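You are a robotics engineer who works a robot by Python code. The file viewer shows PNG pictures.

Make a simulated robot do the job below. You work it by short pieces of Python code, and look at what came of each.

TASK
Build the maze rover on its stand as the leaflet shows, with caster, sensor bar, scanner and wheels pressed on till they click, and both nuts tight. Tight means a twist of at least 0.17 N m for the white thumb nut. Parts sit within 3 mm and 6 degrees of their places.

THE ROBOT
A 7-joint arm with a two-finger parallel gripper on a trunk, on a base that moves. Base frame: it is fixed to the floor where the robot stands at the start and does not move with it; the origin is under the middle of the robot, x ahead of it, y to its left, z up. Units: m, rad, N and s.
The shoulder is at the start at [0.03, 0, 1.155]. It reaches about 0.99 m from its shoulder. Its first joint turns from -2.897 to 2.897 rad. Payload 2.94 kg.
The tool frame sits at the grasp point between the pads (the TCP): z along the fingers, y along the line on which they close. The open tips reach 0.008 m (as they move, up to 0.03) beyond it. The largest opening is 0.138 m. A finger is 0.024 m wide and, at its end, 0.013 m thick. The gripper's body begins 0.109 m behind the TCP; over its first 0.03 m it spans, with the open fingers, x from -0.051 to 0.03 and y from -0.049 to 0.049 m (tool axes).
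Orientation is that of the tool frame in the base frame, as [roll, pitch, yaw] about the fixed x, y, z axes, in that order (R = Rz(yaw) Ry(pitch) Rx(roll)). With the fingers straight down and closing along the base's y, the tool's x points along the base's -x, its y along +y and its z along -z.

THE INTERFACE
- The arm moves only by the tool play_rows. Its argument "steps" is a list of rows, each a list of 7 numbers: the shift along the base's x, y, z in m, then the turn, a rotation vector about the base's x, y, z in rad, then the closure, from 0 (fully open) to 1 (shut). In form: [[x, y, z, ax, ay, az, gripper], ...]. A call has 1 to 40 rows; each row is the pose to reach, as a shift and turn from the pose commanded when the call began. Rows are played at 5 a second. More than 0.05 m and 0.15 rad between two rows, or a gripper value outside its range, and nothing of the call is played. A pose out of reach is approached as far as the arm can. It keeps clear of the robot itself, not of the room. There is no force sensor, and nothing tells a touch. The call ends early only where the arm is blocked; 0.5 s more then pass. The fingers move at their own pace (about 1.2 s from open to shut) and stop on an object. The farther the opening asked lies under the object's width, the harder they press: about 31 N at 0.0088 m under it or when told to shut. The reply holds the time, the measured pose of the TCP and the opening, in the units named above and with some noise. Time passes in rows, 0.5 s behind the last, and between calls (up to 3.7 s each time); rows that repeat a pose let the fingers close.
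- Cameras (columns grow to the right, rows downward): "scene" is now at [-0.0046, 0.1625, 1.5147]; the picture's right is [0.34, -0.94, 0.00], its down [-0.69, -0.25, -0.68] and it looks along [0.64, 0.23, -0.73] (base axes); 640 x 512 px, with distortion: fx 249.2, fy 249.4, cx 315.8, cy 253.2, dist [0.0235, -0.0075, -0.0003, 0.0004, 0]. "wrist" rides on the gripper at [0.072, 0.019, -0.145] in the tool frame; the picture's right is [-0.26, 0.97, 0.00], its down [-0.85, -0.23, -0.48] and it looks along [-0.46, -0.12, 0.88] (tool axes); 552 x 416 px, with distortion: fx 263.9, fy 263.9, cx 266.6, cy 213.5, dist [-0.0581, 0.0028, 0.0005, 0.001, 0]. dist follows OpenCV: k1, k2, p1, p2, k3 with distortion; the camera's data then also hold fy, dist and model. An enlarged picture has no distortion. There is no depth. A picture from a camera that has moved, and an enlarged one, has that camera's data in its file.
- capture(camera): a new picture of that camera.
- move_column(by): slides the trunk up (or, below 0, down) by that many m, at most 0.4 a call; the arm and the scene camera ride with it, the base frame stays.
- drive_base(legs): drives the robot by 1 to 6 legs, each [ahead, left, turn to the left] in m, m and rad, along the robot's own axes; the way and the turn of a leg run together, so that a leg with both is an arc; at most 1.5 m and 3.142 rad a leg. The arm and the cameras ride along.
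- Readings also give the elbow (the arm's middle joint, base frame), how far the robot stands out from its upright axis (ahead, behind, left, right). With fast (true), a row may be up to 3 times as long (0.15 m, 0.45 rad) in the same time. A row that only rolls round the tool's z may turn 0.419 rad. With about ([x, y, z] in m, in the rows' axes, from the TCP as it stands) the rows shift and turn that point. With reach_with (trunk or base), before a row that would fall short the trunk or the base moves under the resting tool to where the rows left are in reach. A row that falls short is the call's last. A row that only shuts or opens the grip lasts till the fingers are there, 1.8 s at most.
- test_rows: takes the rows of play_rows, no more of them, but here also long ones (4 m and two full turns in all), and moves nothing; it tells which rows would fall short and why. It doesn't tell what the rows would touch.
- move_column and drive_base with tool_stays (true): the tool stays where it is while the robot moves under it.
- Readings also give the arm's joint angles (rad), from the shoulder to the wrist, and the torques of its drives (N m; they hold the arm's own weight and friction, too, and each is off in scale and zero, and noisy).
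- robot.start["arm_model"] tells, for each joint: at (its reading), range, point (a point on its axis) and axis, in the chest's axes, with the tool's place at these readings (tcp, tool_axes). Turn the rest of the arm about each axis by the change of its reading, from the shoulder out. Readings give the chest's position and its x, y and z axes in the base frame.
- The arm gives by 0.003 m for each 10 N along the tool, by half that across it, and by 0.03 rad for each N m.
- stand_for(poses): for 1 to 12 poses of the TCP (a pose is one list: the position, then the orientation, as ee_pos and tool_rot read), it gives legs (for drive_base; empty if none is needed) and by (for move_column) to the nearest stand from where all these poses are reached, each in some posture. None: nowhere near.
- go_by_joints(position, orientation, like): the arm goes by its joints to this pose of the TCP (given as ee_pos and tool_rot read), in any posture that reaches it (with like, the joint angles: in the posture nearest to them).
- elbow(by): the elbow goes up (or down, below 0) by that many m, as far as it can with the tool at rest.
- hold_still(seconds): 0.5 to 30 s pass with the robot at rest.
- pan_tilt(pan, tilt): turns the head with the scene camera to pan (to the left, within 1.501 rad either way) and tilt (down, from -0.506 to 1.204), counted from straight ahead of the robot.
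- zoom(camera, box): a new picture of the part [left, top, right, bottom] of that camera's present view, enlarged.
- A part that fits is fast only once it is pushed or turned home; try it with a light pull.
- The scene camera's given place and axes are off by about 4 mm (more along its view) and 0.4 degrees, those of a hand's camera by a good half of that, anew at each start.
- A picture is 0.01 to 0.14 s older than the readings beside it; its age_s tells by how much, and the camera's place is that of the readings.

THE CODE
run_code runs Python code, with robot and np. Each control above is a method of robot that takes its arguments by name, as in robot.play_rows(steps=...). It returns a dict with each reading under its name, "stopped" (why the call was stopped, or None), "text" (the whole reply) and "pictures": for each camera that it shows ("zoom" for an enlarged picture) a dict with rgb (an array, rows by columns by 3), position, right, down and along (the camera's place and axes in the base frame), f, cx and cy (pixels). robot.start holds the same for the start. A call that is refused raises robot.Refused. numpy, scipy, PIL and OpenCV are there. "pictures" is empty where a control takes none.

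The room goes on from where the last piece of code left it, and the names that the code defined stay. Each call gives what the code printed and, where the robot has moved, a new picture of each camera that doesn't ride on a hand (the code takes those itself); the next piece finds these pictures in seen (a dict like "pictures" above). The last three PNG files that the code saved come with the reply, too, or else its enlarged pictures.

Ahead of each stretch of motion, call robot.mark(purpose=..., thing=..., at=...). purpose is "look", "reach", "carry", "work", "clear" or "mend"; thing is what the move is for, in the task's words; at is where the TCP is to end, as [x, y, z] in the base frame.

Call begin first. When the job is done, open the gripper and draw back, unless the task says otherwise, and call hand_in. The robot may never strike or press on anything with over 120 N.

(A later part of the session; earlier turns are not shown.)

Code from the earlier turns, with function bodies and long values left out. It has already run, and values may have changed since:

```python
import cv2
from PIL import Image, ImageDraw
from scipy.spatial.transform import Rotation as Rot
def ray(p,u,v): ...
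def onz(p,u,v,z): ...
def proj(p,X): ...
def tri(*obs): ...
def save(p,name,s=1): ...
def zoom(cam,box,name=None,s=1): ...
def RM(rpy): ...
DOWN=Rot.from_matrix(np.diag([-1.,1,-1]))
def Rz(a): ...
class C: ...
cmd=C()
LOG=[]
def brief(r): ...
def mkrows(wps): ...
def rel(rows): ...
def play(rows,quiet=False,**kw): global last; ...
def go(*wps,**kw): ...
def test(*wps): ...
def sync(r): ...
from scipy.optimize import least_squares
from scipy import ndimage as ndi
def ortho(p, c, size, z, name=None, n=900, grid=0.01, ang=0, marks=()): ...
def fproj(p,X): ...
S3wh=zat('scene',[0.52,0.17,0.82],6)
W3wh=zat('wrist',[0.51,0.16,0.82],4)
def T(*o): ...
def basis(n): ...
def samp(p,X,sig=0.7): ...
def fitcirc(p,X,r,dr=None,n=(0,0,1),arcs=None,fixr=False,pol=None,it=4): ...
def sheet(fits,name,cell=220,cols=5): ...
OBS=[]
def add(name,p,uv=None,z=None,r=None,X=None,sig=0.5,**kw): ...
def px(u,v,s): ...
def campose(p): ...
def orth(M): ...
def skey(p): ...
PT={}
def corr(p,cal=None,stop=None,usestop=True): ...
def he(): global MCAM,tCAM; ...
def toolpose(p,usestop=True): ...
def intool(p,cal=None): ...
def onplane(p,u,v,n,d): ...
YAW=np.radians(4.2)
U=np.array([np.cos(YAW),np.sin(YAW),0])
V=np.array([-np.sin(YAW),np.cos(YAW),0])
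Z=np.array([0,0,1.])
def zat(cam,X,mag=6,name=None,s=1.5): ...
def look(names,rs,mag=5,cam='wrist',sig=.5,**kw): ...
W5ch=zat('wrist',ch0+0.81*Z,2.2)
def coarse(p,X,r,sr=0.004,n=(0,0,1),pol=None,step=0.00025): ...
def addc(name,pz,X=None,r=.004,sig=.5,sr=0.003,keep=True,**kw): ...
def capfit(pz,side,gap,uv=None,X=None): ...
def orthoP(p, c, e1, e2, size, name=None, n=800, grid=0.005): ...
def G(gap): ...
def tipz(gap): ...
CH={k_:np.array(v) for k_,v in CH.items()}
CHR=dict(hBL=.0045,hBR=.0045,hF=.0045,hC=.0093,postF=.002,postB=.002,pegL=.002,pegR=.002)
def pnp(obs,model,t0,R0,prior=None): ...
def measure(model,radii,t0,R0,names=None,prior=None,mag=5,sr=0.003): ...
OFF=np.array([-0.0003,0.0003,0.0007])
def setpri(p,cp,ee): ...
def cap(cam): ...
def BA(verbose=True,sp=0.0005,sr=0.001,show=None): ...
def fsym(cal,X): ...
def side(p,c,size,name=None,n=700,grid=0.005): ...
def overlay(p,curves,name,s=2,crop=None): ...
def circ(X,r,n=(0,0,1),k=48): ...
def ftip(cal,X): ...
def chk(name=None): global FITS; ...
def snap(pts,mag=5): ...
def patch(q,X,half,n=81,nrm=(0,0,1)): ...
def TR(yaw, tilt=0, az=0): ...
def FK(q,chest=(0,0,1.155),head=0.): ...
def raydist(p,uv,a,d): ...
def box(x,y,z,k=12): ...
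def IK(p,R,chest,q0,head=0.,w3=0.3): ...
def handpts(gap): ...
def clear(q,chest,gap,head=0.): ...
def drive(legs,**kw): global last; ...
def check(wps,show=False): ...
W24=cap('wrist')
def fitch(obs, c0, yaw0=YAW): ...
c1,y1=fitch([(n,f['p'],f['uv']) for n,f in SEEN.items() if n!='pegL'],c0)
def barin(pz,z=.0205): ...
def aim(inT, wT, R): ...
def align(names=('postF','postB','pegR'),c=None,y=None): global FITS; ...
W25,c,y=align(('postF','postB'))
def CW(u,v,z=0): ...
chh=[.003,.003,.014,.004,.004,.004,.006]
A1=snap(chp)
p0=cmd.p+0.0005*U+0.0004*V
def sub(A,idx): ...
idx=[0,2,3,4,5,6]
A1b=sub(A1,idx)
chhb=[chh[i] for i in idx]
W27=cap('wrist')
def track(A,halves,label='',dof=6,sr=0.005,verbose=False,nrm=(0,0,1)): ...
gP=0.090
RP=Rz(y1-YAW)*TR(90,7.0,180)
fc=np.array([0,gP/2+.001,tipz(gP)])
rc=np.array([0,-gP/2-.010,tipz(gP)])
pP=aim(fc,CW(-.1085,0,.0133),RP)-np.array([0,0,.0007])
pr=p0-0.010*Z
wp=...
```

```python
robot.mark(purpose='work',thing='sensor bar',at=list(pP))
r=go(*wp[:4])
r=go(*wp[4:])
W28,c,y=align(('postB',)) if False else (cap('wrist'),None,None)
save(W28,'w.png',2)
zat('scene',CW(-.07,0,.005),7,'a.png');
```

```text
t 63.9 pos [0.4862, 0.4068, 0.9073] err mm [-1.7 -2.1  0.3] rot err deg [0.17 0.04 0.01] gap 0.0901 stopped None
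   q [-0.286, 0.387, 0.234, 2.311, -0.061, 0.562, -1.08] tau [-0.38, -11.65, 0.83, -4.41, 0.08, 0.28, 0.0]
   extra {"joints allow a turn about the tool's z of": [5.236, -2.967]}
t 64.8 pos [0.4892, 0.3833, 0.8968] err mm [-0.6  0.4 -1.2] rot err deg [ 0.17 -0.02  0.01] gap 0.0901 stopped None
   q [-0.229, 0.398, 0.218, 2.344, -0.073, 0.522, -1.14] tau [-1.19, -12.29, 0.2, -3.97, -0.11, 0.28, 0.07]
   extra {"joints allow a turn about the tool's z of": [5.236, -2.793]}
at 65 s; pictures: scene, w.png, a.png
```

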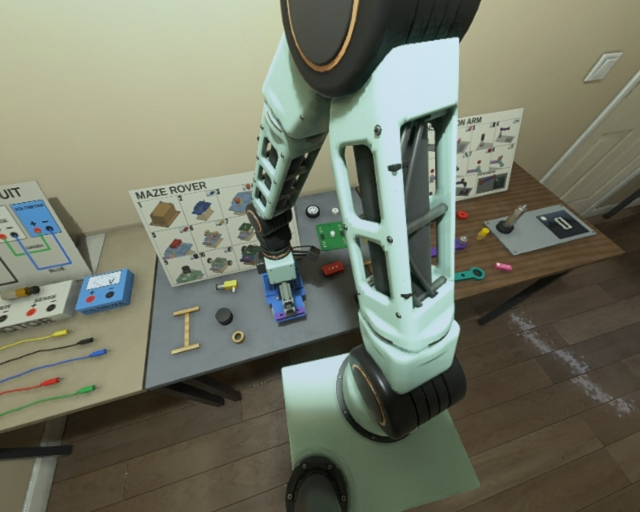

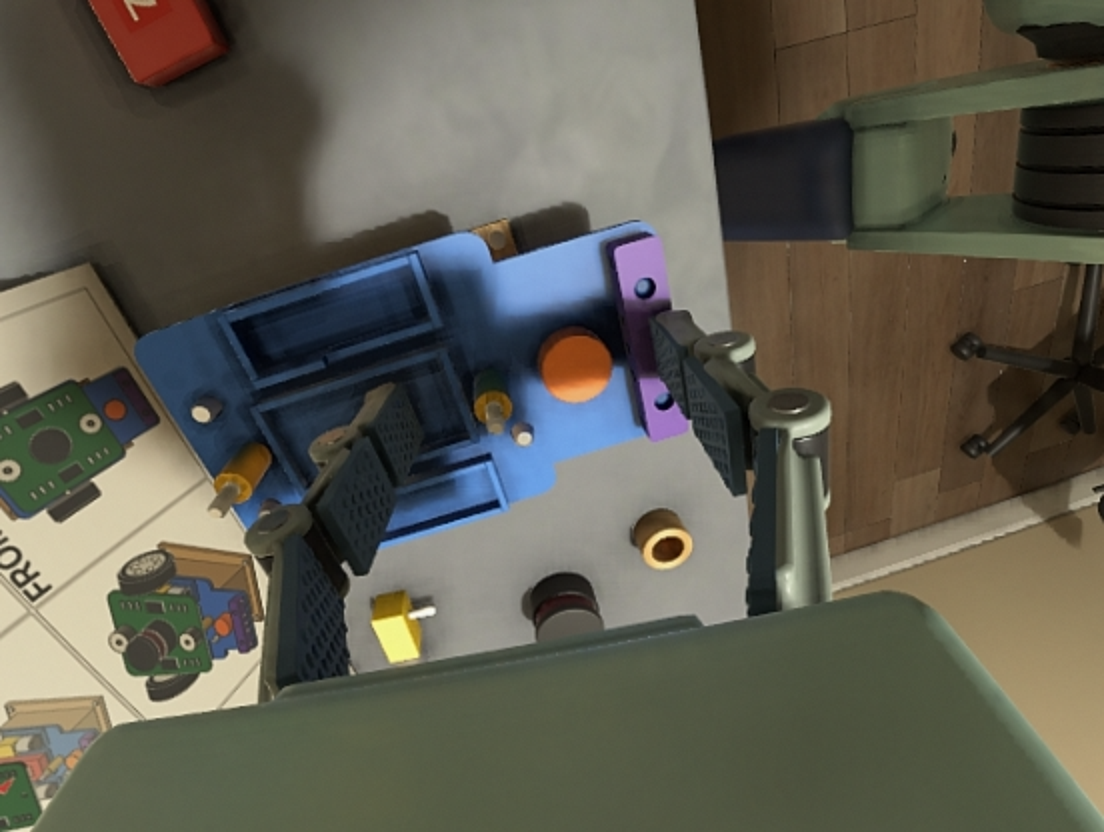

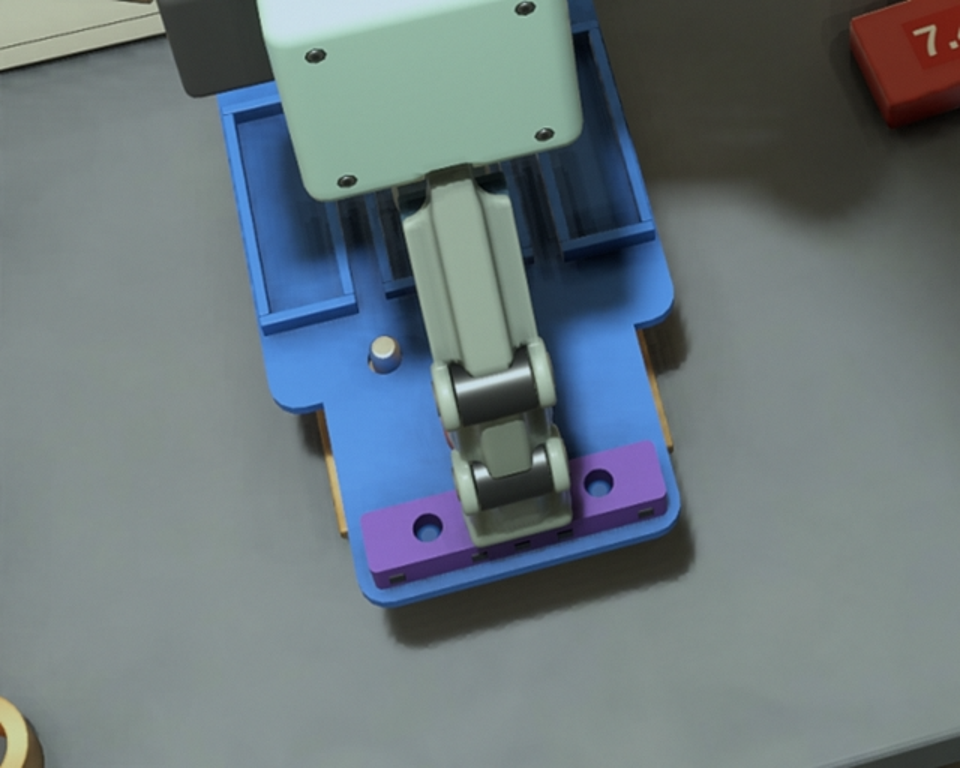

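```python
chp=[CW(-.048,0,.0375),CW(.048,0,.0375),CW(-.08,0,.012),CW(-.062,-.042,0),CW(-.036,-.051,.004),CW(.032,-.051,.004),CW(.064,-.051,0),CW(-.036,.051,.004)]
chh=[.003,.003,.014,.004,.004,.004,.006,.004]
bpp=[CW(-.1092,-.022,.0133),CW(-.1012,-.038,.0133),CW(-.1172,-.038,.0133),CW(-.1012,.038,.0133)]; bph=[.005,.003,.003,.003]
tbp=[PT['pF'],PT['pBR'],PT['sFR'],PT['cup']]; tbh=[.003,.003,.004,.016]
A1=snap(chp); A2=snap(tbp); A3=snap(bpp)
def relshift(A,halves,tpose,label,sr=.004):
    # with the true tool pose known, tell how each mark of A moved, read as a change of height
    WB=cap('wrist'); tB,RB=toolpose(WB); t,R=tpose; Rd=R*RB.inv(); res=[]
    for (X,pa),h in zip(A[1],halves):
        qa=corr(pa); qb=corr(zat('wrist',X,5)); qb=dict(qb); qb['position']=t+Rd.apply(qb['position']-tB)
        for k_ in('right','down','along'): qb[k_]=Rd.apply(qb[k_])
        Ia,a,b,st=patch(qa,X,h); m=int(sr/st); Ib=patch(qb,X,h+m*st,81+2*m)[0]; hp=lambda I:I-cv2.GaussianBlur(I,(0,0),10)
        cc=cv2.matchTemplate(hp(Ib),hp(Ia),cv2.TM_CCOEFF_NORMED); j,k_=np.unravel_index(cc.argmax(),cc.shape)
        if min(j,k_)<1 or max(j,k_)>2*m-1: continue
        sb=lambda y0,y1,y2:0.5*(y0-y2)/(y0-2*y1+y2)
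        d=(j-m+sb(*cc[j-1:j+2,k_]))*st*a+(k_-m+sb(*cc[j,k_-1:k_+2]))*st*b
        w=X-qb['position']; s=w[:2]/-w[2]; res.append((d[:2],s)); print('  ',label,np.round(d[:2]*1e3,2),'slope',np.round(s,2),'dz',round(float(d[:2]@s/(s@s))*1e3,2),round(float(cc.max()),2))
    return res
p1=cmd.p.copy()
r=go((p1-0.008*Z,None,None,0.002))
tc=track(A1,chh,'chassis'); track(A2,tbh,'table'); relshift(A3,bph,tc,'bar')
save(cap('wrist'),'w.png',2)
```

```text
t 66.0 pos [0.4911, 0.3804, 0.8947] err mm [ 1.3 -2.5  4.7] rot err deg [ 0.24 -0.19 -0.11] gap 0.0913 stopped None
   q [-0.236, 0.408, 0.215, 2.344, -0.08, 0.51, -1.131] tau [-0.93, -7.91, 0.2, -2.84, -0.1, -0.25, 0.0]
   extra {"joints allow a turn about the tool's z of": [5.236, -2.793]}
pnp rms px 0.95
chassis 8 pts: tool moved mm [ 0.4   0.14 -3.26] deg [-0.11 -0.34 -0.09]
pnp rms px 0.27
table 4 pts: tool moved mm [ 0.45  0.13 -3.37] deg [-0.05 -0.25 -0.07]
   bar [ 0.12 -0.23] slope [-0.3   0.28] dz -0.59 0.96
   bar [ 0.06 -0.08] slope [-0.24  0.19] dz -0.32 0.93
   bar [ 0.16 -0.1 ] slope [-0.34  0.19] dz -0.47 0.96
   bar [ 0.14 -0.76] slope [-0.27  0.64] dz -1.09 0.98
at 66 s; pictures: scene, w.png
```

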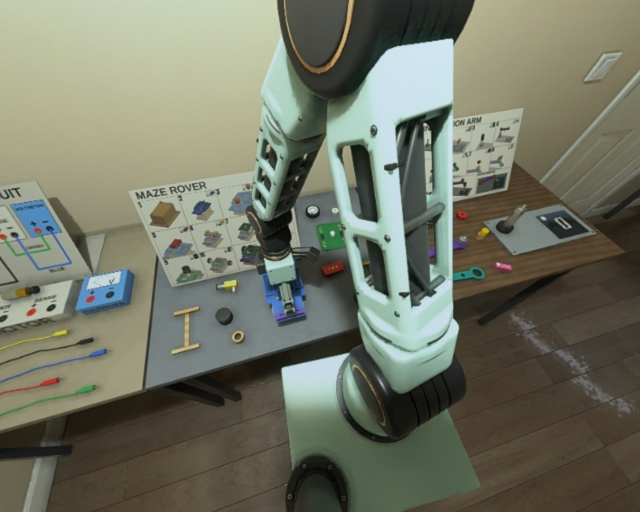

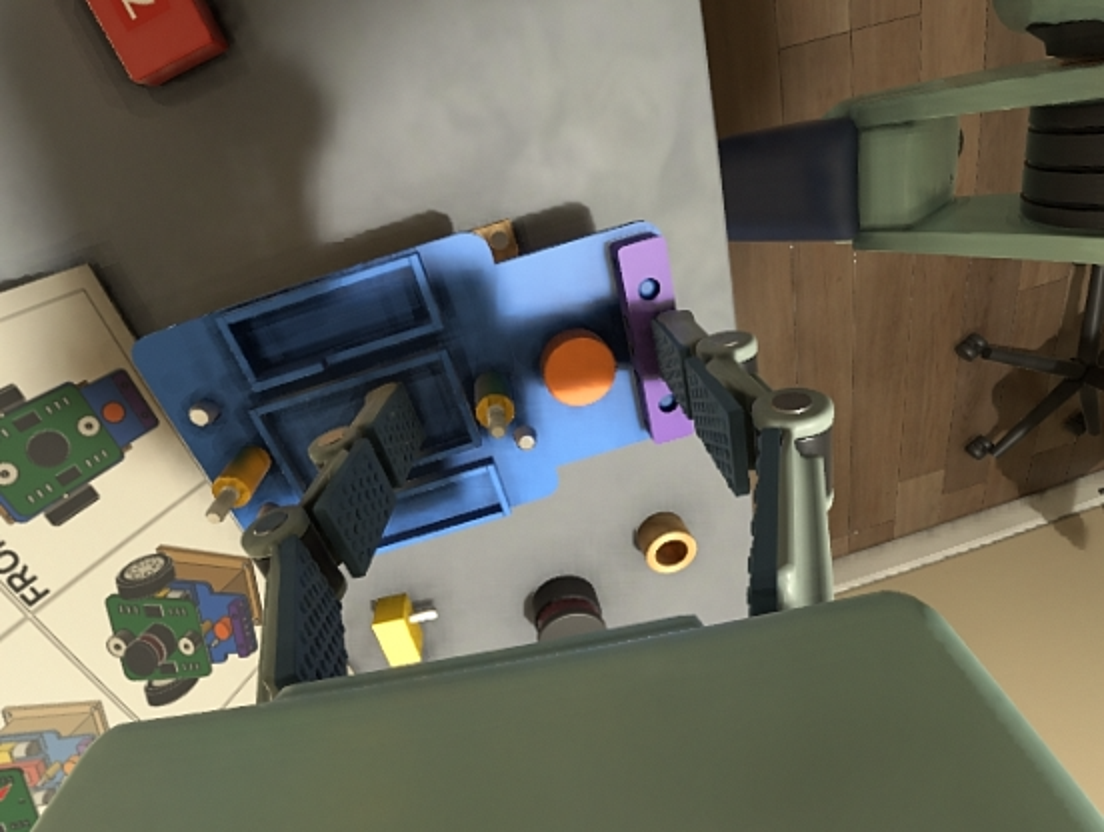

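```python
def barz(res):
    A=np.vstack([np.c_[np.eye(2),s] for d,s in res]); b=np.concatenate([d for d,s in res]); x=np.linalg.lstsq(A,b,rcond=None)[0]; print('shift mm',np.round(x*1e3,2),'res',np.round((A@x-b)*1e3,2))
r=go((p1-0.0105*Z,None,None,0.003),(p1+0.002*Z,None,None,0.007))
tc=track(A1,chh,'chassis'); track(A2,tbh,'table'); barz(relshift(A3,bph,tc,'bar'))
zat('scene',CW(-.1,0,.005),12,'a.png');
```

```text
t 67.1 pos [0.4894, 0.3825, 0.9003] err mm [-0.4 -0.4  0.3] rot err deg [0.17 0.04 0.07] gap 0.09 stopped None
   q [-0.227, 0.389, 0.222, 2.346, -0.073, 0.531, -1.138] tau [-0.12, -12.17, 0.57, -4.07, 0.12, 0.32, -0.03]
   extra {"joints allow a turn about the tool's z of": [5.236, -2.793]}
pnp rms px 0.38
chassis 8 pts: tool moved mm [-0.43  0.24  2.77] deg [-0.01  0.01  0.  ]
pnp rms px 0.23
table 4 pts: tool moved mm [-0.44  0.3   2.65] deg [-0.02 -0.07 -0.01]
   bar [ 0.01 -0.16] slope [-0.29  0.28] dz -0.3 0.96
   bar [-0.   -0.04] slope [-0.24  0.19] dz -0.08 0.9
   bar [ 0.04 -0.1 ] slope [-0.33  0.18] dz -0.23 0.97
   bar [ 0.   -0.57] slope [-0.27  0.62] dz -0.78 0.99
shift mm [-0.3   0.14 -1.12] res [ 0.01 -0.01 -0.03 -0.03  0.02  0.03 -0.    0.01]
at 67 s; pictures: scene, a.png
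```

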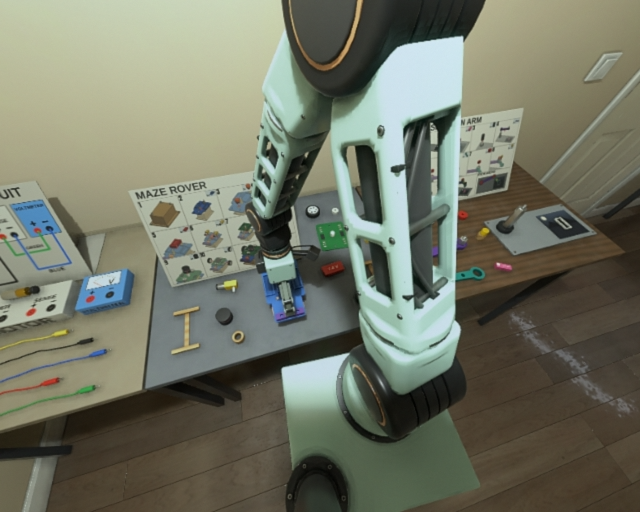

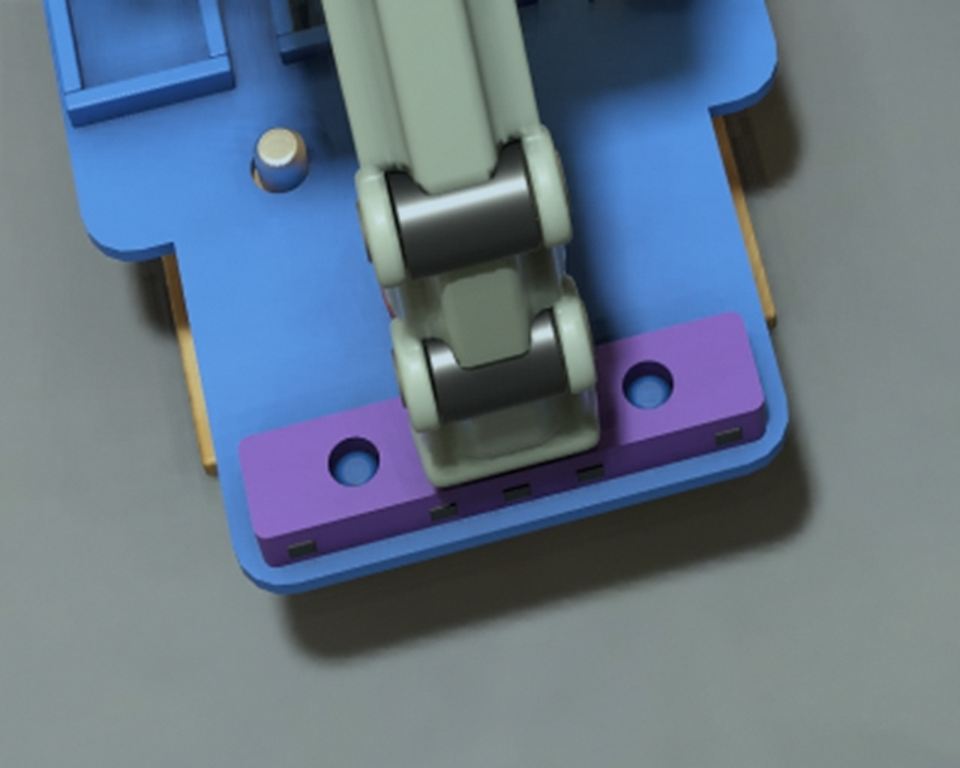

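```python
FITS=[]
for n,X,rr,mg in (('e_postF',CW(-.048,0,.0375),.002,6),('e_postB',CW(.048,0,.0375),.002,6),('e_barA',CW(-.1092,-.022,.012),.00375,6),('e_cap',CW(-.08,0,.012),.0129,4)):
    addc(n,zat('wrist',X,mg),X,r=rr,sr=.002,dr=.0005)
look(['pF','pBR','sFR'],[.0028,.003,.0037],sr=.002,sig=1)
S29=cap('scene'); S29b=zat('scene',[.585,.215,.81],10); 
for n,X,rr in (('e_barA',CW(-.1092,-.022,.012),.00375),('pF',PT['pF'],.003),('bF',PT['bF'],.0036),('bB',PT['bB'],.0036),('nut1',PT['nut1'],.0031)):
    addc(n,zat('scene',X,8),X,r=rr,sr=.003,dr=.0005)
sheet(FITS,'a.png',cols=6,cell=200)
BA(False,show=['e_postF','e_barA','pF','bF','wh1'])
W6ch=W5ch
ch0=(PT['postF']+PT['postB'])/2; ch0[2]=PT['hC'][2]
Image.fromarray(np.hstack([orthoP(corr(W5ch),ch0+.004*Z,-V,-U,.125,n=1000)])).save('b.png')
Image.fromarray(np.hstack([orthoP(corr(S29b),[.585,.215,.816],-V,-U,.1,n=650),orthoP(corr(W3wh),[.585,.215,.816],-V,-U,.1,n=650)])).save('c.png')
```

```text
rms/sig 0.34 bad []
scene mm [-2.98 -1.63 -1.98] deg [-0.114  0.292 -0.151] sd [1.06 1.19 1.29] [0.083 0.076 0.072]
wrist mm [ 0.91  0.72 -6.01] deg [-0.228  0.18   0.047] sd [0.26 0.41 0.94] [0.068 0.059 0.054]
   bF [0.6882 0.1864 0.8029] [0.84 0.47 1.48]
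   e_barA [0.4422 0.3573 0.8756] [0.36 0.34 1.05]
   pF [0.4936 0.4067 0.8707] [0.31 0.28 0.99]
   wh1 [0.4764 0.1491 0.821 ] [0.49 0.51 1.15]
at 67 s; pictures: a.png, b.png, c.png
```

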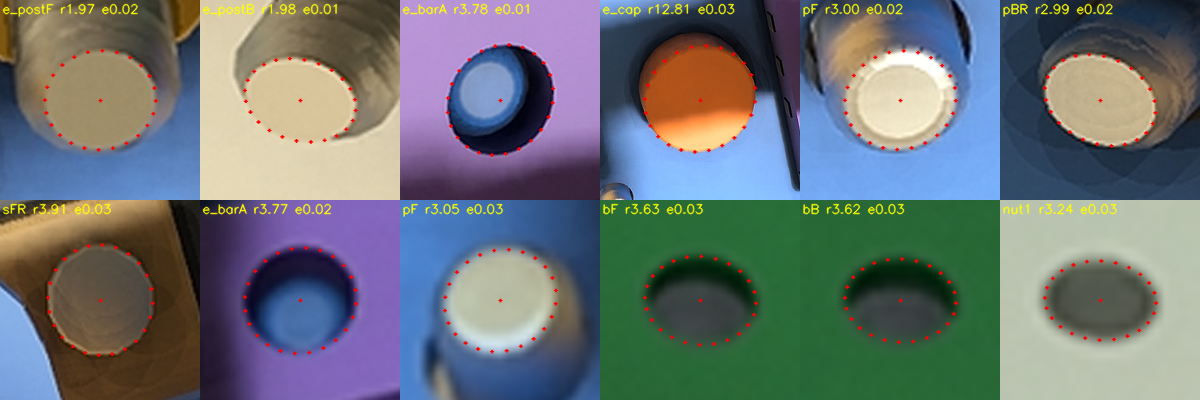

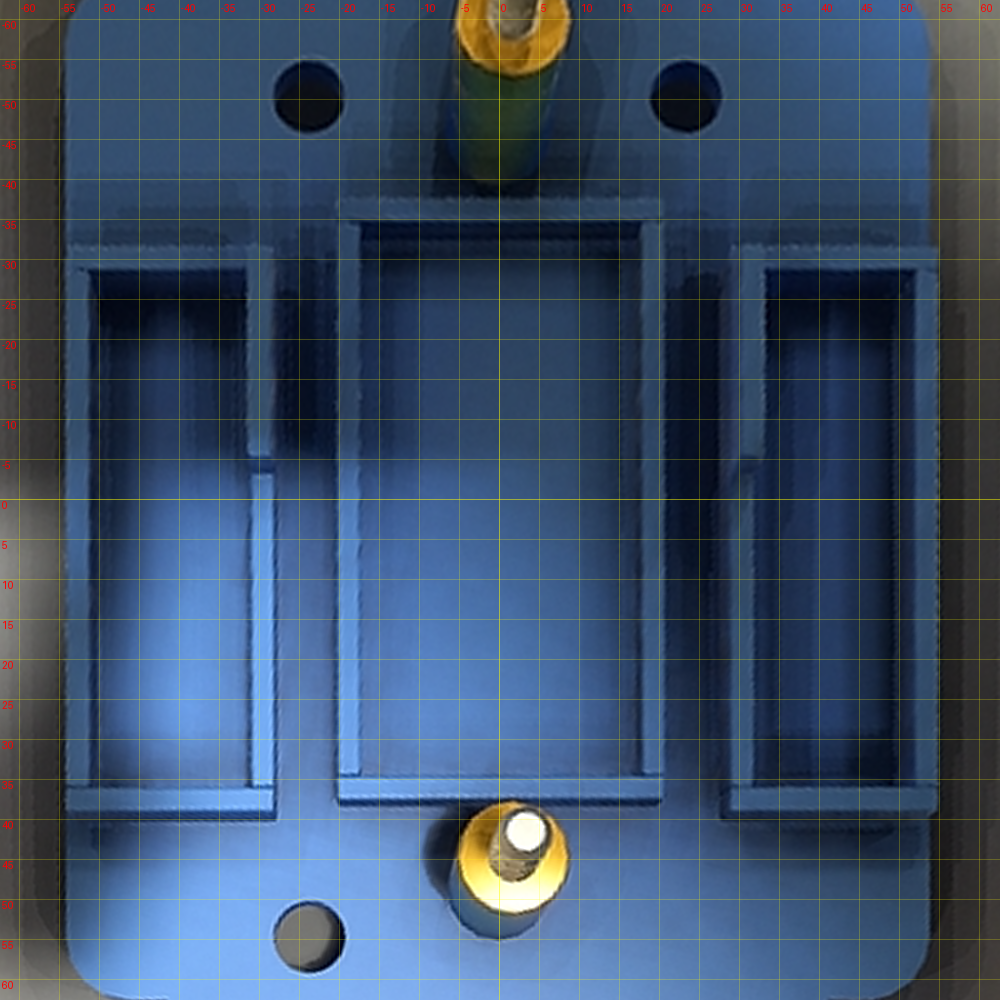

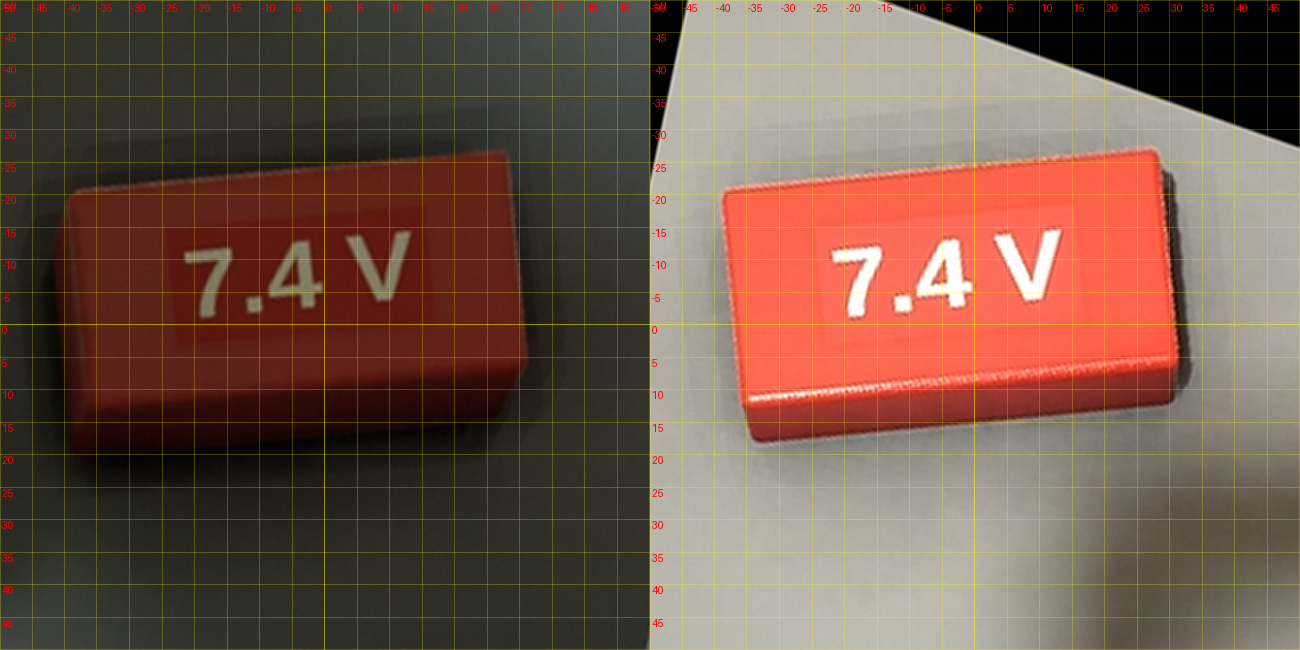

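```python
def edgepts(q,P0,P1,nrm,dr,k=24,pol=None,t=(0.12,0.88)):
    ts=np.linspace(*t,k); B=P0+(P1-P0)*ts[:,None]; rs=np.linspace(-dr,dr,61)
    I=samp(q,B[:,None,:]+rs[None,:,None]*nrm); Gd=ndi.gaussian_filter1d(I,1.5,axis=1,order=1)
    g=np.linalg.norm(Gd,axis=2) if pol is None else np.clip(Gd@np.array(pol,float),0,None)
    g=g*np.exp(-0.5*(rs/dr)**2); j=np.clip(g.argmax(1),1,59); ii=np.arange(k); y0,y1_,y2=g[ii,j-1],g[ii,j],g[ii,j+1]
    off=np.clip(0.5*(y0-y2)/(y0-2*y1_+y2-1e-9),-1,1); E=B+(rs[j]+off*(rs[1]-rs[0]))[:,None]*nrm
    uv=fproj(q,E); H,W=q['rgb'].shape[:2]; ok=(uv[:,0]>3)&(uv[:,1]>3)&(uv[:,0]<W-4)&(uv[:,1]<H-4)
    return E[ok]
def fitbox(q,c,yaw,L,W,zt,zb,pol,sides=(0,1,2,3),free=True,dr=.003,up=Z,ts={}):
    # outline of an upright box: top edge on sides turned away, bottom edge on sides facing the camera
    x=np.array([c[0],c[1],yaw,L,W])
    for it in range(4):
        a=np.array([np.cos(x[2]),np.sin(x[2]),0]); b=np.array([-a[1],a[0],0]); cc=np.array([x[0],x[1],0]); E=[]
        for s in sides:
            n,h,e,l=[(a,x[3],b,x[4]),(-a,x[3],b,x[4]),(b,x[4],a,x[3]),(-b,x[4],a,x[3])][s]
            m=cc+n*h/2; z=zb if (q['position']-m)@n>0 else zt
            E.append((s,edgepts(q,m-e*l/2+z*Z,m+e*l/2+z*Z,n,dr,pol=pol,t=ts.get(s,(.12,.88)))))
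        def f(y):
            a=np.array([np.cos(y[2]),np.sin(y[2])]); b=np.array([-a[1],a[0]])
            return np.concatenate([((P[:,:2]-y[:2])@[a,-a,b,-b][s]-y[3+s//2]/2)*1e3 for s,P in E]+[(y[3:]-[L,W])*(30 if free else 3e4),(y[:3]-x[:3])*1])
        sol=least_squares(f,x,x_scale=1e-3,loss='cauchy',f_scale=.15); x=sol.x; dr=max(dr*.6,.0007)
    print('box c',np.round(x[:2],4),'yaw',round(np.degrees(x[2]),2),'L,W',np.round(x[3:]*1e3,2),'res',np.round(np.median(np.abs(sol.fun)),3))
    return x,[P for s,P in E]
RED=[-1,.7,.3]
bc=np.array([.585,.215,0])+.0042*V+.0072*U
for pz in (W3wh,S29b,S3wh):
    x,E=fitbox(corr(pz),bc,YAW+np.radians(95),.0675,.0335,.8157,.8003,RED)
x,E=fitbox(corr(W3wh),bc,YAW+np.radians(95),.0675,.0335,.8157,.8003,RED)
bc=np.r_[x[:2],0]; by=x[2]; bd=np.array([np.cos(by),np.sin(by),0])
Rb=Rz(by)*DOWN
gp=bc-0.011*bd+(0.8065+tipz(.0335))*Z-OFF
robot.mark(purpose='reach',thing='battery',at=list(gp))
p0=cmd.p.copy()
r=go((p0+0.042*Z+0.003*U,Rz(y1-YAW)*TR(90,3,180),None,0.03),(p0+0.048*Z-0.07*V+0.035*U,TR(92),G(.075)),(gp+0.065*Z+0.025*V-0.012*U,Rb,G(.056)),(gp+0.03*Z,Rb,G(.052),.025))
W30=cap('wrist'); save(W30,'w.png',2); W30b=zat('wrist',bc+.81*Z,2.6)
x,E=fitbox(corr(W30b),bc,by,.0675,.0335,.8157,.8003,RED); overlay(W30b,E,'a.png')
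```

```text
box c [0.5924 0.2195] yaw 99.53 L,W [67.69 33.01] res 0.04
box c [0.5922 0.2194] yaw 99.68 L,W [67.27 32.99] res 0.039
box c [0.5925 0.2194] yaw 99.65 L,W [66.97 32.85] res 0.04
box c [0.5924 0.2195] yaw 99.53 L,W [67.69 33.01] res 0.04
t 69.6 pos [0.594, 0.2066, 0.8644] err mm [-0.5 -1.7 -1.3] rot err deg [ 0.31  0.26 -0.03] gap 0.0525 stopped None
   q [0.202, 0.543, 0.12, 2.203, -0.143, 0.407, -1.703] tau [-0.63, -14.24, 0.3, -4.19, 0.01, 0.13, 0.04]
   extra {"joints allow a turn about the tool's z of": [5.934, -2.269]}
box c [0.5912 0.2191] yaw 99.64 L,W [67.06 33.5 ] res 0.03
at 70 s; pictures: scene, w.png, a.png
```

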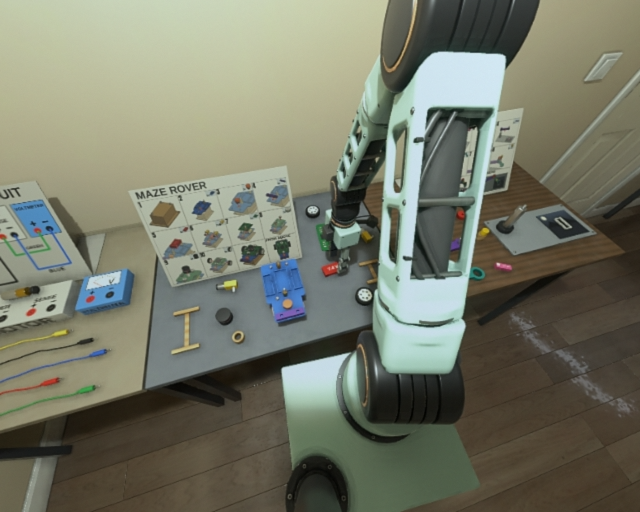

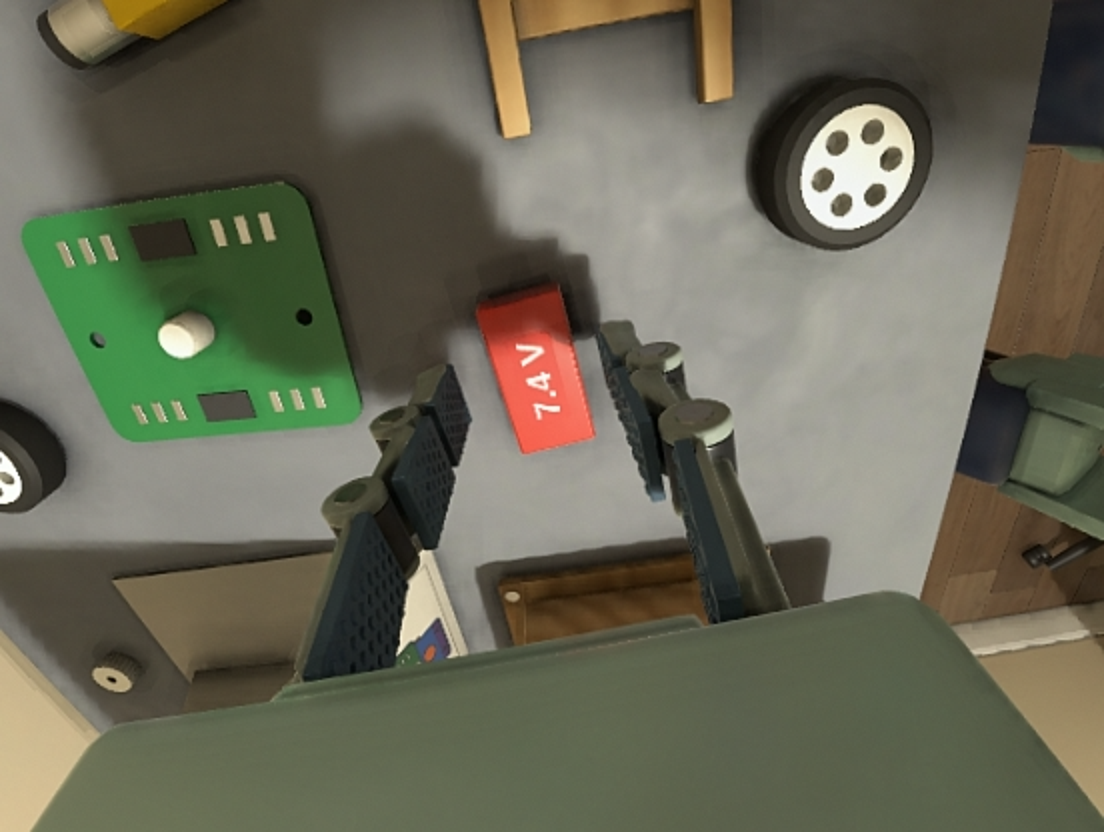

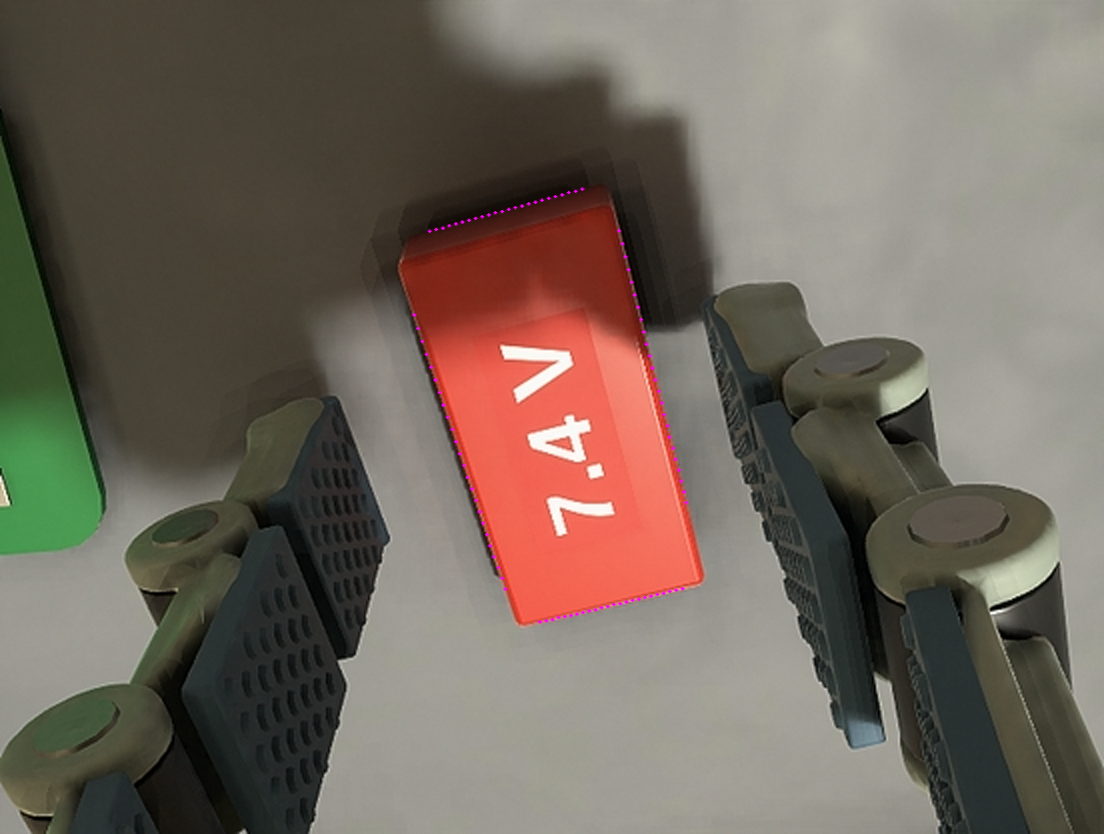

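```python
i0=[i for i,l in enumerate(LOG) if 'robot x, y, heading' in l[3] and abs(l[3]['chest position'][1]-.2438)<.003][0]
E_=np.array([np.array(l[3]['ee_pos'])-l[0] for l in LOG[i0:]]); print(np.round(E_*1e3,1))
OFF=np.array([-0.0005,-0.0007,0.0002])
for p_ in (W24,W25,W28,W30):
    l=LOG[p_['t']-1]; setpri(p_,l[0],l[3]['ee_pos']); print(np.round((toolpose(p_,False)[0]-l[0])*1e3,1))
FITS=[]
look(['bF','bB','nut2'],[.0036,.0036,.0032],sr=.003); look(['wh1'],[.0196],mag=3.5)
X=(PT['bF']+PT['bB'])/2+0.016*Z
W30p=zat('wrist',X,4,'b.png')
sheet(FITS,'a.png',cols=6,cell=200)
BA(False,show=['bF','bB','nut2','wh1'])
x,E=fitbox(corr(W30b),bc,by,.067,.033,.8157,.8003,RED)
bc=np.r_[x[:2],0]; by=x[2]; bd=np.array([np.cos(by),np.sin(by),0]); Rb=Rz(by)*DOWN
gp=bc-0.011*bd+(0.8068+tipz(.033))*Z-OFF
r=go((gp,Rb,G(.048),.015),(None,None,G(.022)),(None,None,None))
W31=cap('wrist'); W31b=zat('wrist',bc+.81*Z,2.2)
x,E=fitbox(corr(W31b),bc,by,.067,.033,.8157,.8003,RED,ts={2:(.05,.3),3:(.05,.3)}); overlay(W31b,E,'c.png')
tp,tR=toolpose(W31); bt_in=tR.inv().apply(np.r_[x[:2],.800]-tp); print('battery bottom centre in tool',bt_in*1e3,np.degrees((tR.inv()*Rz(x[2])*DOWN).as_rotvec()))
```

```text
[[-0.3  0.6  0.4]
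 [-1.2 -0.9  1.3]
 [-0.9 -1.4 -0.2]
 [-0.5 -1.6  1.6]
 [-1.7 -2.1  0.3]
 [-0.6  0.4 -1.2]
 [ 1.3 -2.5  4.7]
 [-0.4 -0.4  0.3]
 [-0.5 -1.7 -1.3]]
[-0.3 -0.   1. ]
[-2.8  0.1  1.2]
[ 0.6 -0.1  0.3]
[-0.5  0.2  1.4]
rms/sig 0.33 bad []
scene mm [-3.17 -2.23 -2.28] deg [-0.169  0.321 -0.127] sd [1.04 1.15 1.25] [0.076 0.073 0.068]
wrist mm [ 1.01  0.92 -6.07] deg [-0.173  0.136  0.06 ] sd [0.25 0.4  0.91] [0.057 0.053 0.051]
   bB [0.7839 0.1851 0.8027] [0.54 0.4  1.13]
   bF [0.6879 0.1861 0.8027] [0.48 0.38 1.13]
   nut2 [0.8861 0.4004 0.812 ] [0.42 0.4  1.23]
   wh1 [0.476  0.1489 0.8211] [0.43 0.42 1.02]
box c [0.5922 0.2189] yaw 99.54 L,W [67.04 33.46] res 0.035
t 71.2 pos [0.5946, 0.2073, 0.8358] err mm [ 0.1 -1.4 -0.7] rot err deg [ 0.29  0.37 -0.04] gap 0.0337 stopped None
   q [0.188, 0.621, 0.103, 2.192, -0.162, 0.339, -1.688] tau [-1.06, -14.97, 0.34, -3.74, 0.04, -0.03, 0.01]
   extra {"joints allow a turn about the tool's z of": [5.934, -2.269]}
box c [0.5924 0.2185] yaw 99.62 L,W [66.73 33.07] res 0.048
battery bottom centre in tool [-11.2027   0.3398  36.7902] [ 0.1417  0.3525 -0.1989]
at 71 s; pictures: scene, b.png, a.png, c.png
```

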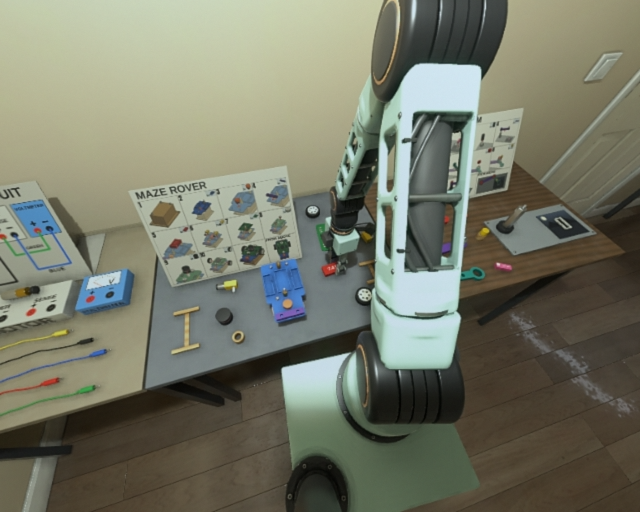

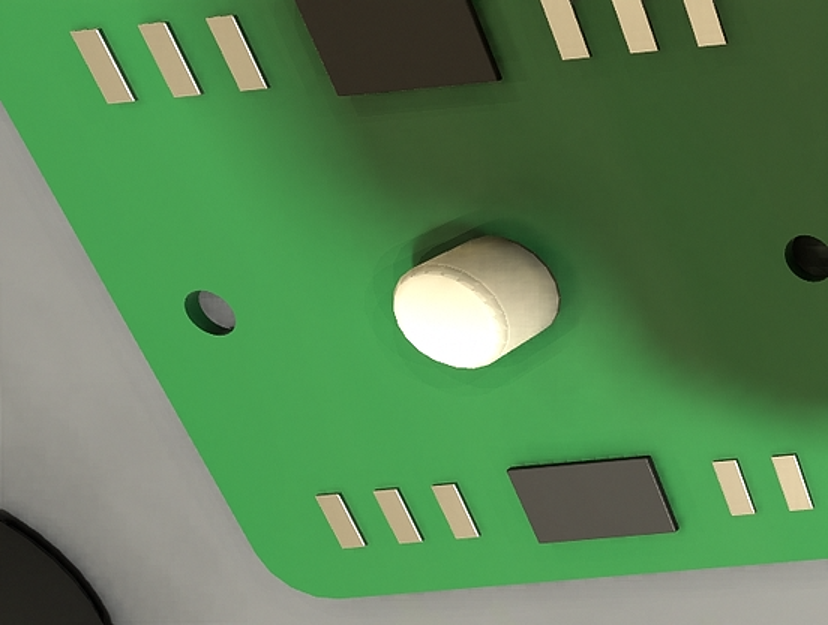

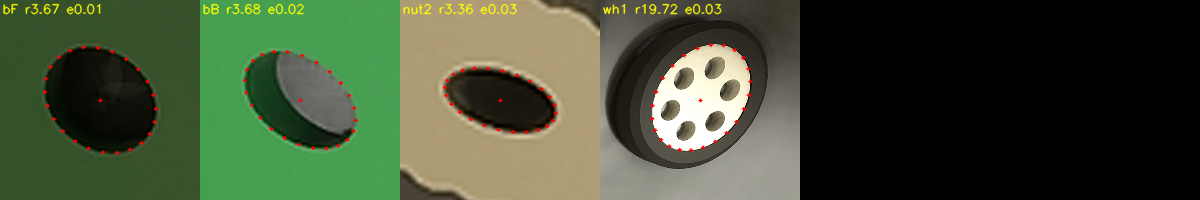

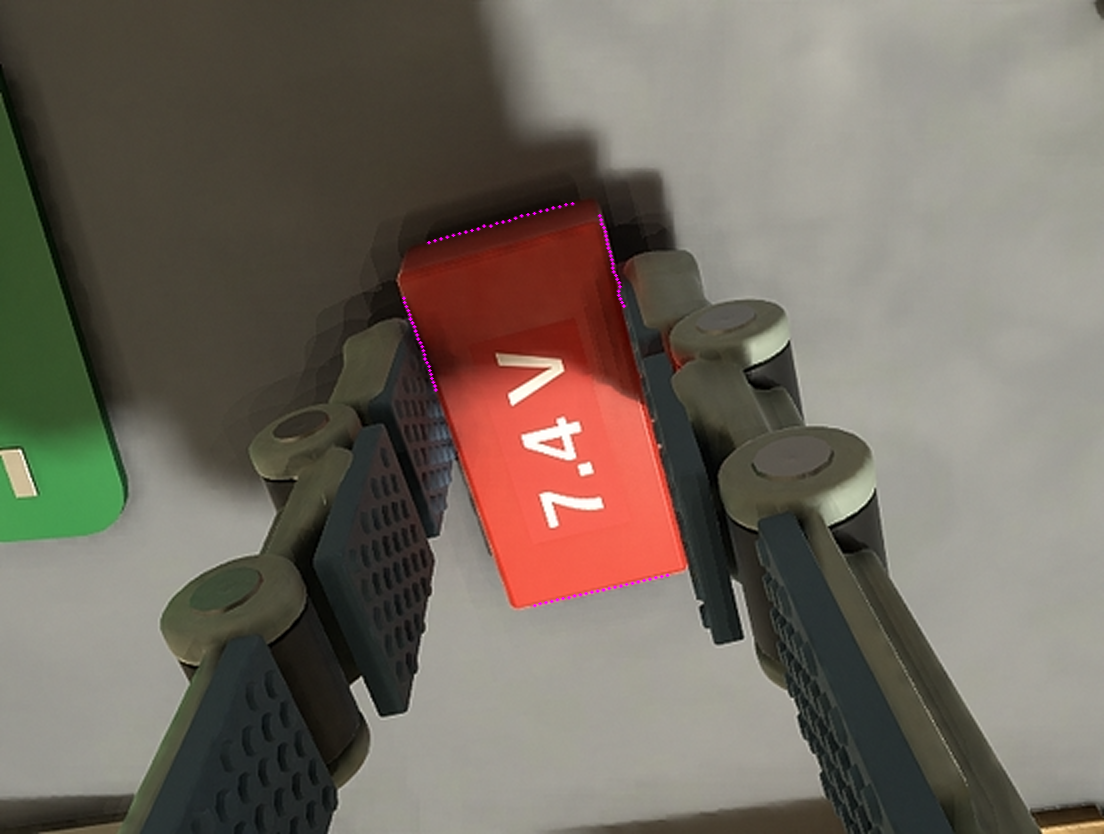

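```python
c1=c1.copy(); c1[2]=0.864
c1,y1=fitch([(o['name'][2:],o['p'],o['uv']) for o in OBS if o['name'] in('e_postF','e_postB')],c1,y1); print(c1,np.degrees(y1))
bt_in=np.array([-.0112,.0001,.0368])
Rt=Rz(y1)*DOWN
pt=aim(bt_in,CW(0,0,.0075),Rt)-OFF
robot.mark(purpose='carry',thing='battery',at=list(pt-0.007*Z))
p0=cmd.p.copy()
r=go((p0+0.025*Z,None,None,0.025),(p0+0.085*Z+0.03*V-0.005*U,TR(70),None),(pt+0.047*Z-0.06*V+0.01*U,TR(30),None),(pt+0.042*Z-0.008*V,TR(3),None),(pt+0.025*Z,Rt,None,0.02),(pt,None,None,0.015))
def align(names=('postF','postB'),extra=()):
    global FITS; FITS=[]; W=cap('wrist'); obs=[]
    for n in names:
        X=c1+Rz(y1).apply(CH[n]); f=addc(n,zat('wrist',X,6 if CHR[n]<.01 else 4),X,r=CHR[n],sr=.003,dr=.0004,keep=False); obs.append((n,f['p'],f['uv']))
    c,y=fitch(obs,c1,y1); return W,c,y
CH.update(barA=np.array([-.1092,-.022,.012]),barB=np.array([-.1092,.022,.012]),cap=np.array([-.08,0,.012])); CHR.update(barA=.00377,barB=.00377,cap=.01285)
W32,c,y=align(('postF','postB','barA','barB','cap')); tp,tR=toolpose(W32); save(W32,'w.png',2)
print('battery vs pocket mm',Rz(y).inv().apply(tp+tR.apply(bt_in)-c)*1e3,'deg',np.degrees((tR*(Rz(y)*DOWN).inv()).as_rotvec()))
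sheet(FITS,'a.png',cols=5,cell=200); W32b=zat('wrist',CW(0,0,.01),2.4,'b.png',2)
```

```text
res [ 0.2 -0.1 -0.2  0.1]
[0.5491 0.3868 0.864 ] 4.105260570056225
t 75.1 pos [0.5387, 0.3834, 0.908] err mm [ 0.3 -3.2 -0.1] rot err deg [0.02 0.17 0.23] gap 0.0337 stopped None
   q [-0.55, 0.386, -0.148, 2.293, 0.126, 0.471, 0.225] tau [-0.43, -13.4, -0.35, -4.32, 0.06, -0.06, -0.07]
   extra {"joints allow a turn about the tool's z of": [3.665, -4.363]}
res [-3.9 -2.   0.5 -0.   0.6 -0.2  0.2  0.1 -0.1  3. ]
battery vs pocket mm [ 0.1475 -0.6249  7.4327] deg [0.0649 0.0705 0.1897]
at 75 s; pictures: scene, w.png, a.png, b.png
```

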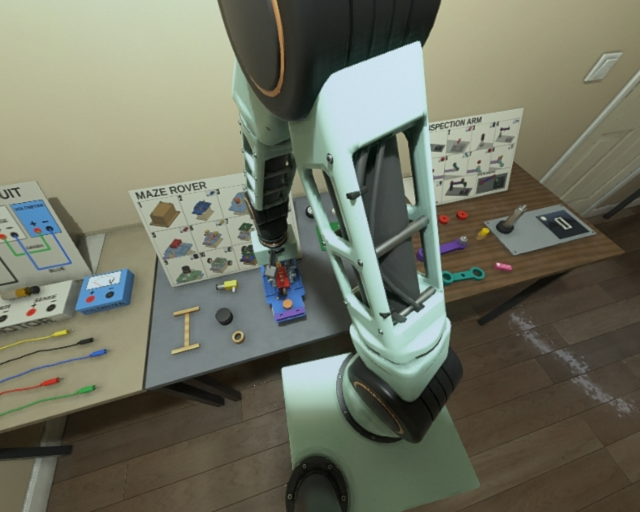

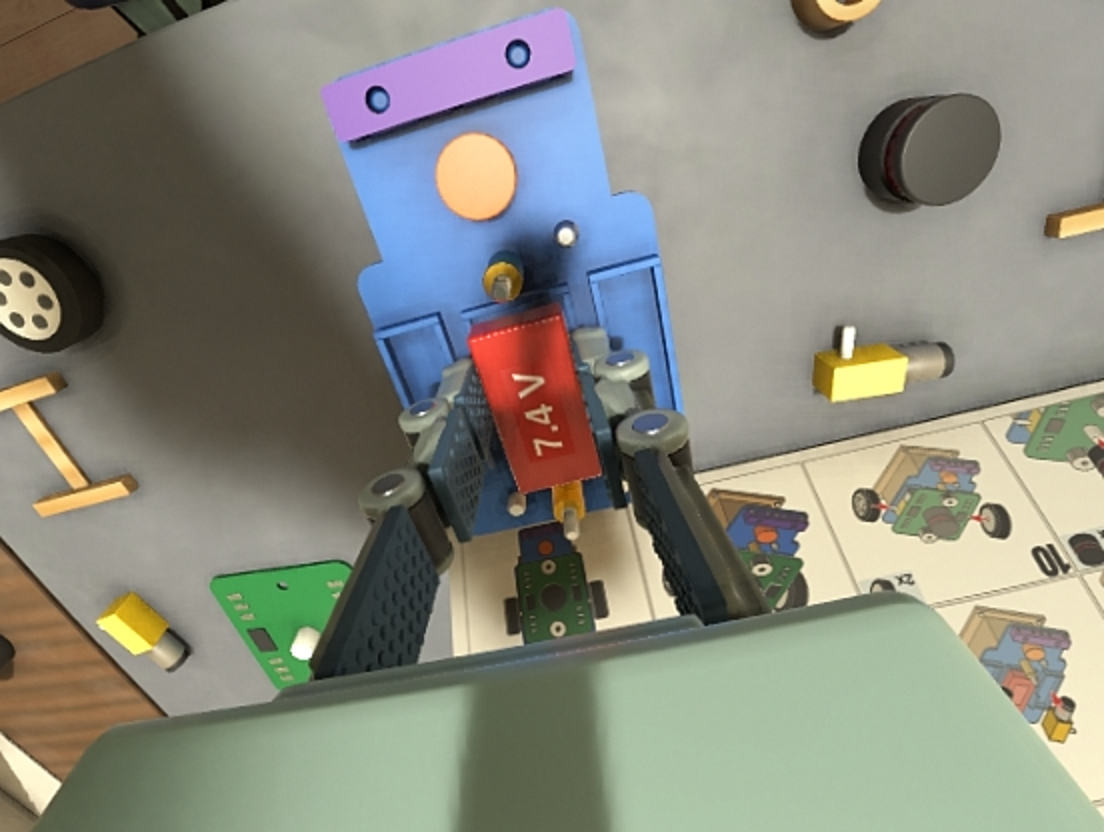

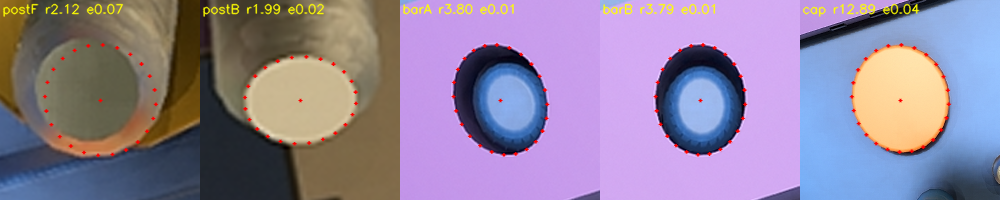

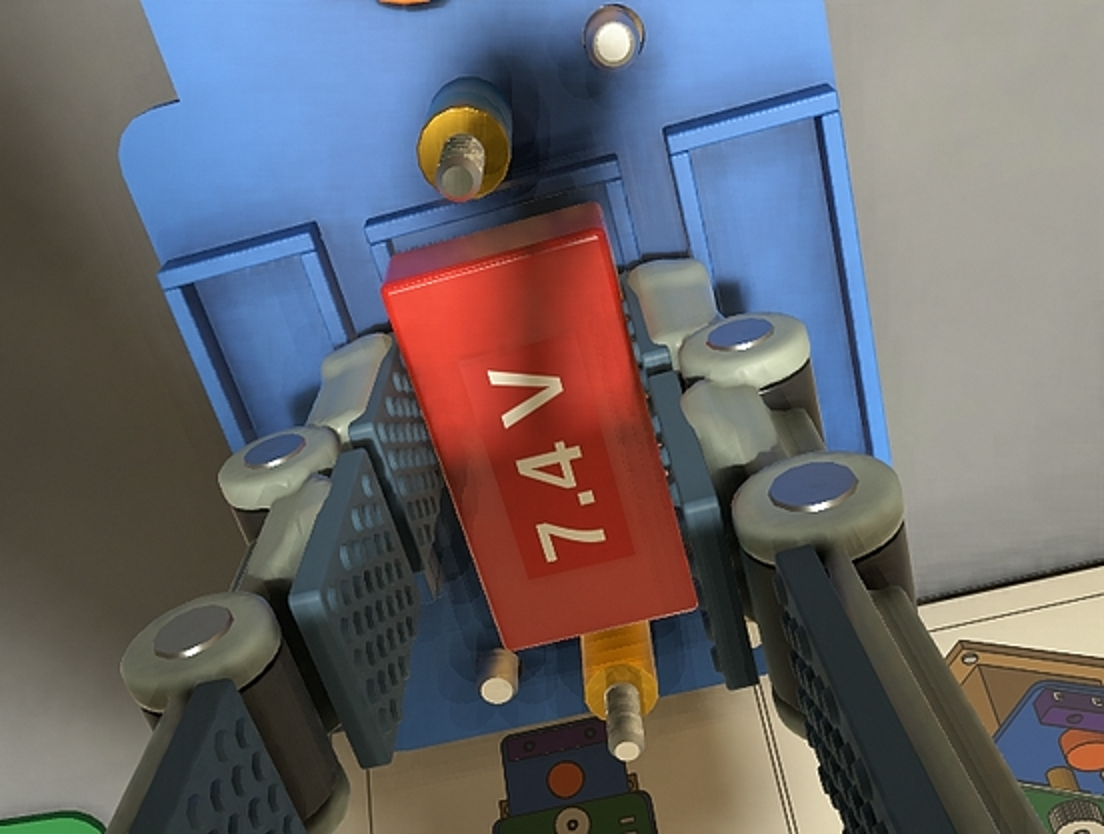

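```python
chp=[CW(-.048,0,.0375),CW(.048,0,.0375),CW(-.08,0,.012),CW(-.1092,-.022,.012),CW(-.1092,.022,.012),CW(-.037,-.052,.004),CW(-.037,.052,.004)]
chh=[.003,.003,.014,.005,.005,.004,.004]
A1=snap(chp); c1,y1=c,y
p0=cmd.p+0.0006*V-0.0001*U
r=go((p0-0.001*Z,None,None),(p0-0.0080*Z,None,None,0.0035))
tc=track(A1,chh,'chassis'); print('battery vs pocket mm',Rz(y).inv().apply(tc[0]+tc[1].apply(bt_in)-c)*1e3)
W33b=zat('wrist',CW(0,0,.01),2.4,'b.png',2)
x,E=fitbox(corr(W33b),c,y,.067,.033,.8797,.8797,RED,sides=(0,2,3),free=False,dr=.001,ts={2:(.05,.25),3:(.05,.25)}); tp,tR=toolpose(W33b); print(tR.inv().apply(np.r_[x[:2],.864]-tp)*1e3)
```

```text
t 75.8 pos [0.5375, 0.3869, 0.9006] err mm [-0.8 -0.3  0.5] rot err deg [0.03 0.06 0.23] gap 0.0337 stopped None
   q [-0.546, 0.403, -0.143, 2.295, 0.131, 0.45, 0.222] tau [-0.88, -12.14, -0.24, -4.09, 0.11, -0.02, 0.01]
   extra {"joints allow a turn about the tool's z of": [3.665, -4.363]}
pnp rms px 0.25
chassis 7 pts: tool moved mm [-0.46  0.22 -6.54] deg [ 0.04  0.11 -0.05]
battery vs pocket mm [-0.3639 -0.3525  0.8745]
box c [0.5492 0.3874] yaw 4.48 L,W [67. 33.] res 0.087
[-11.0454   0.2266  36.9089]
at 76 s; pictures: scene, b.png
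```

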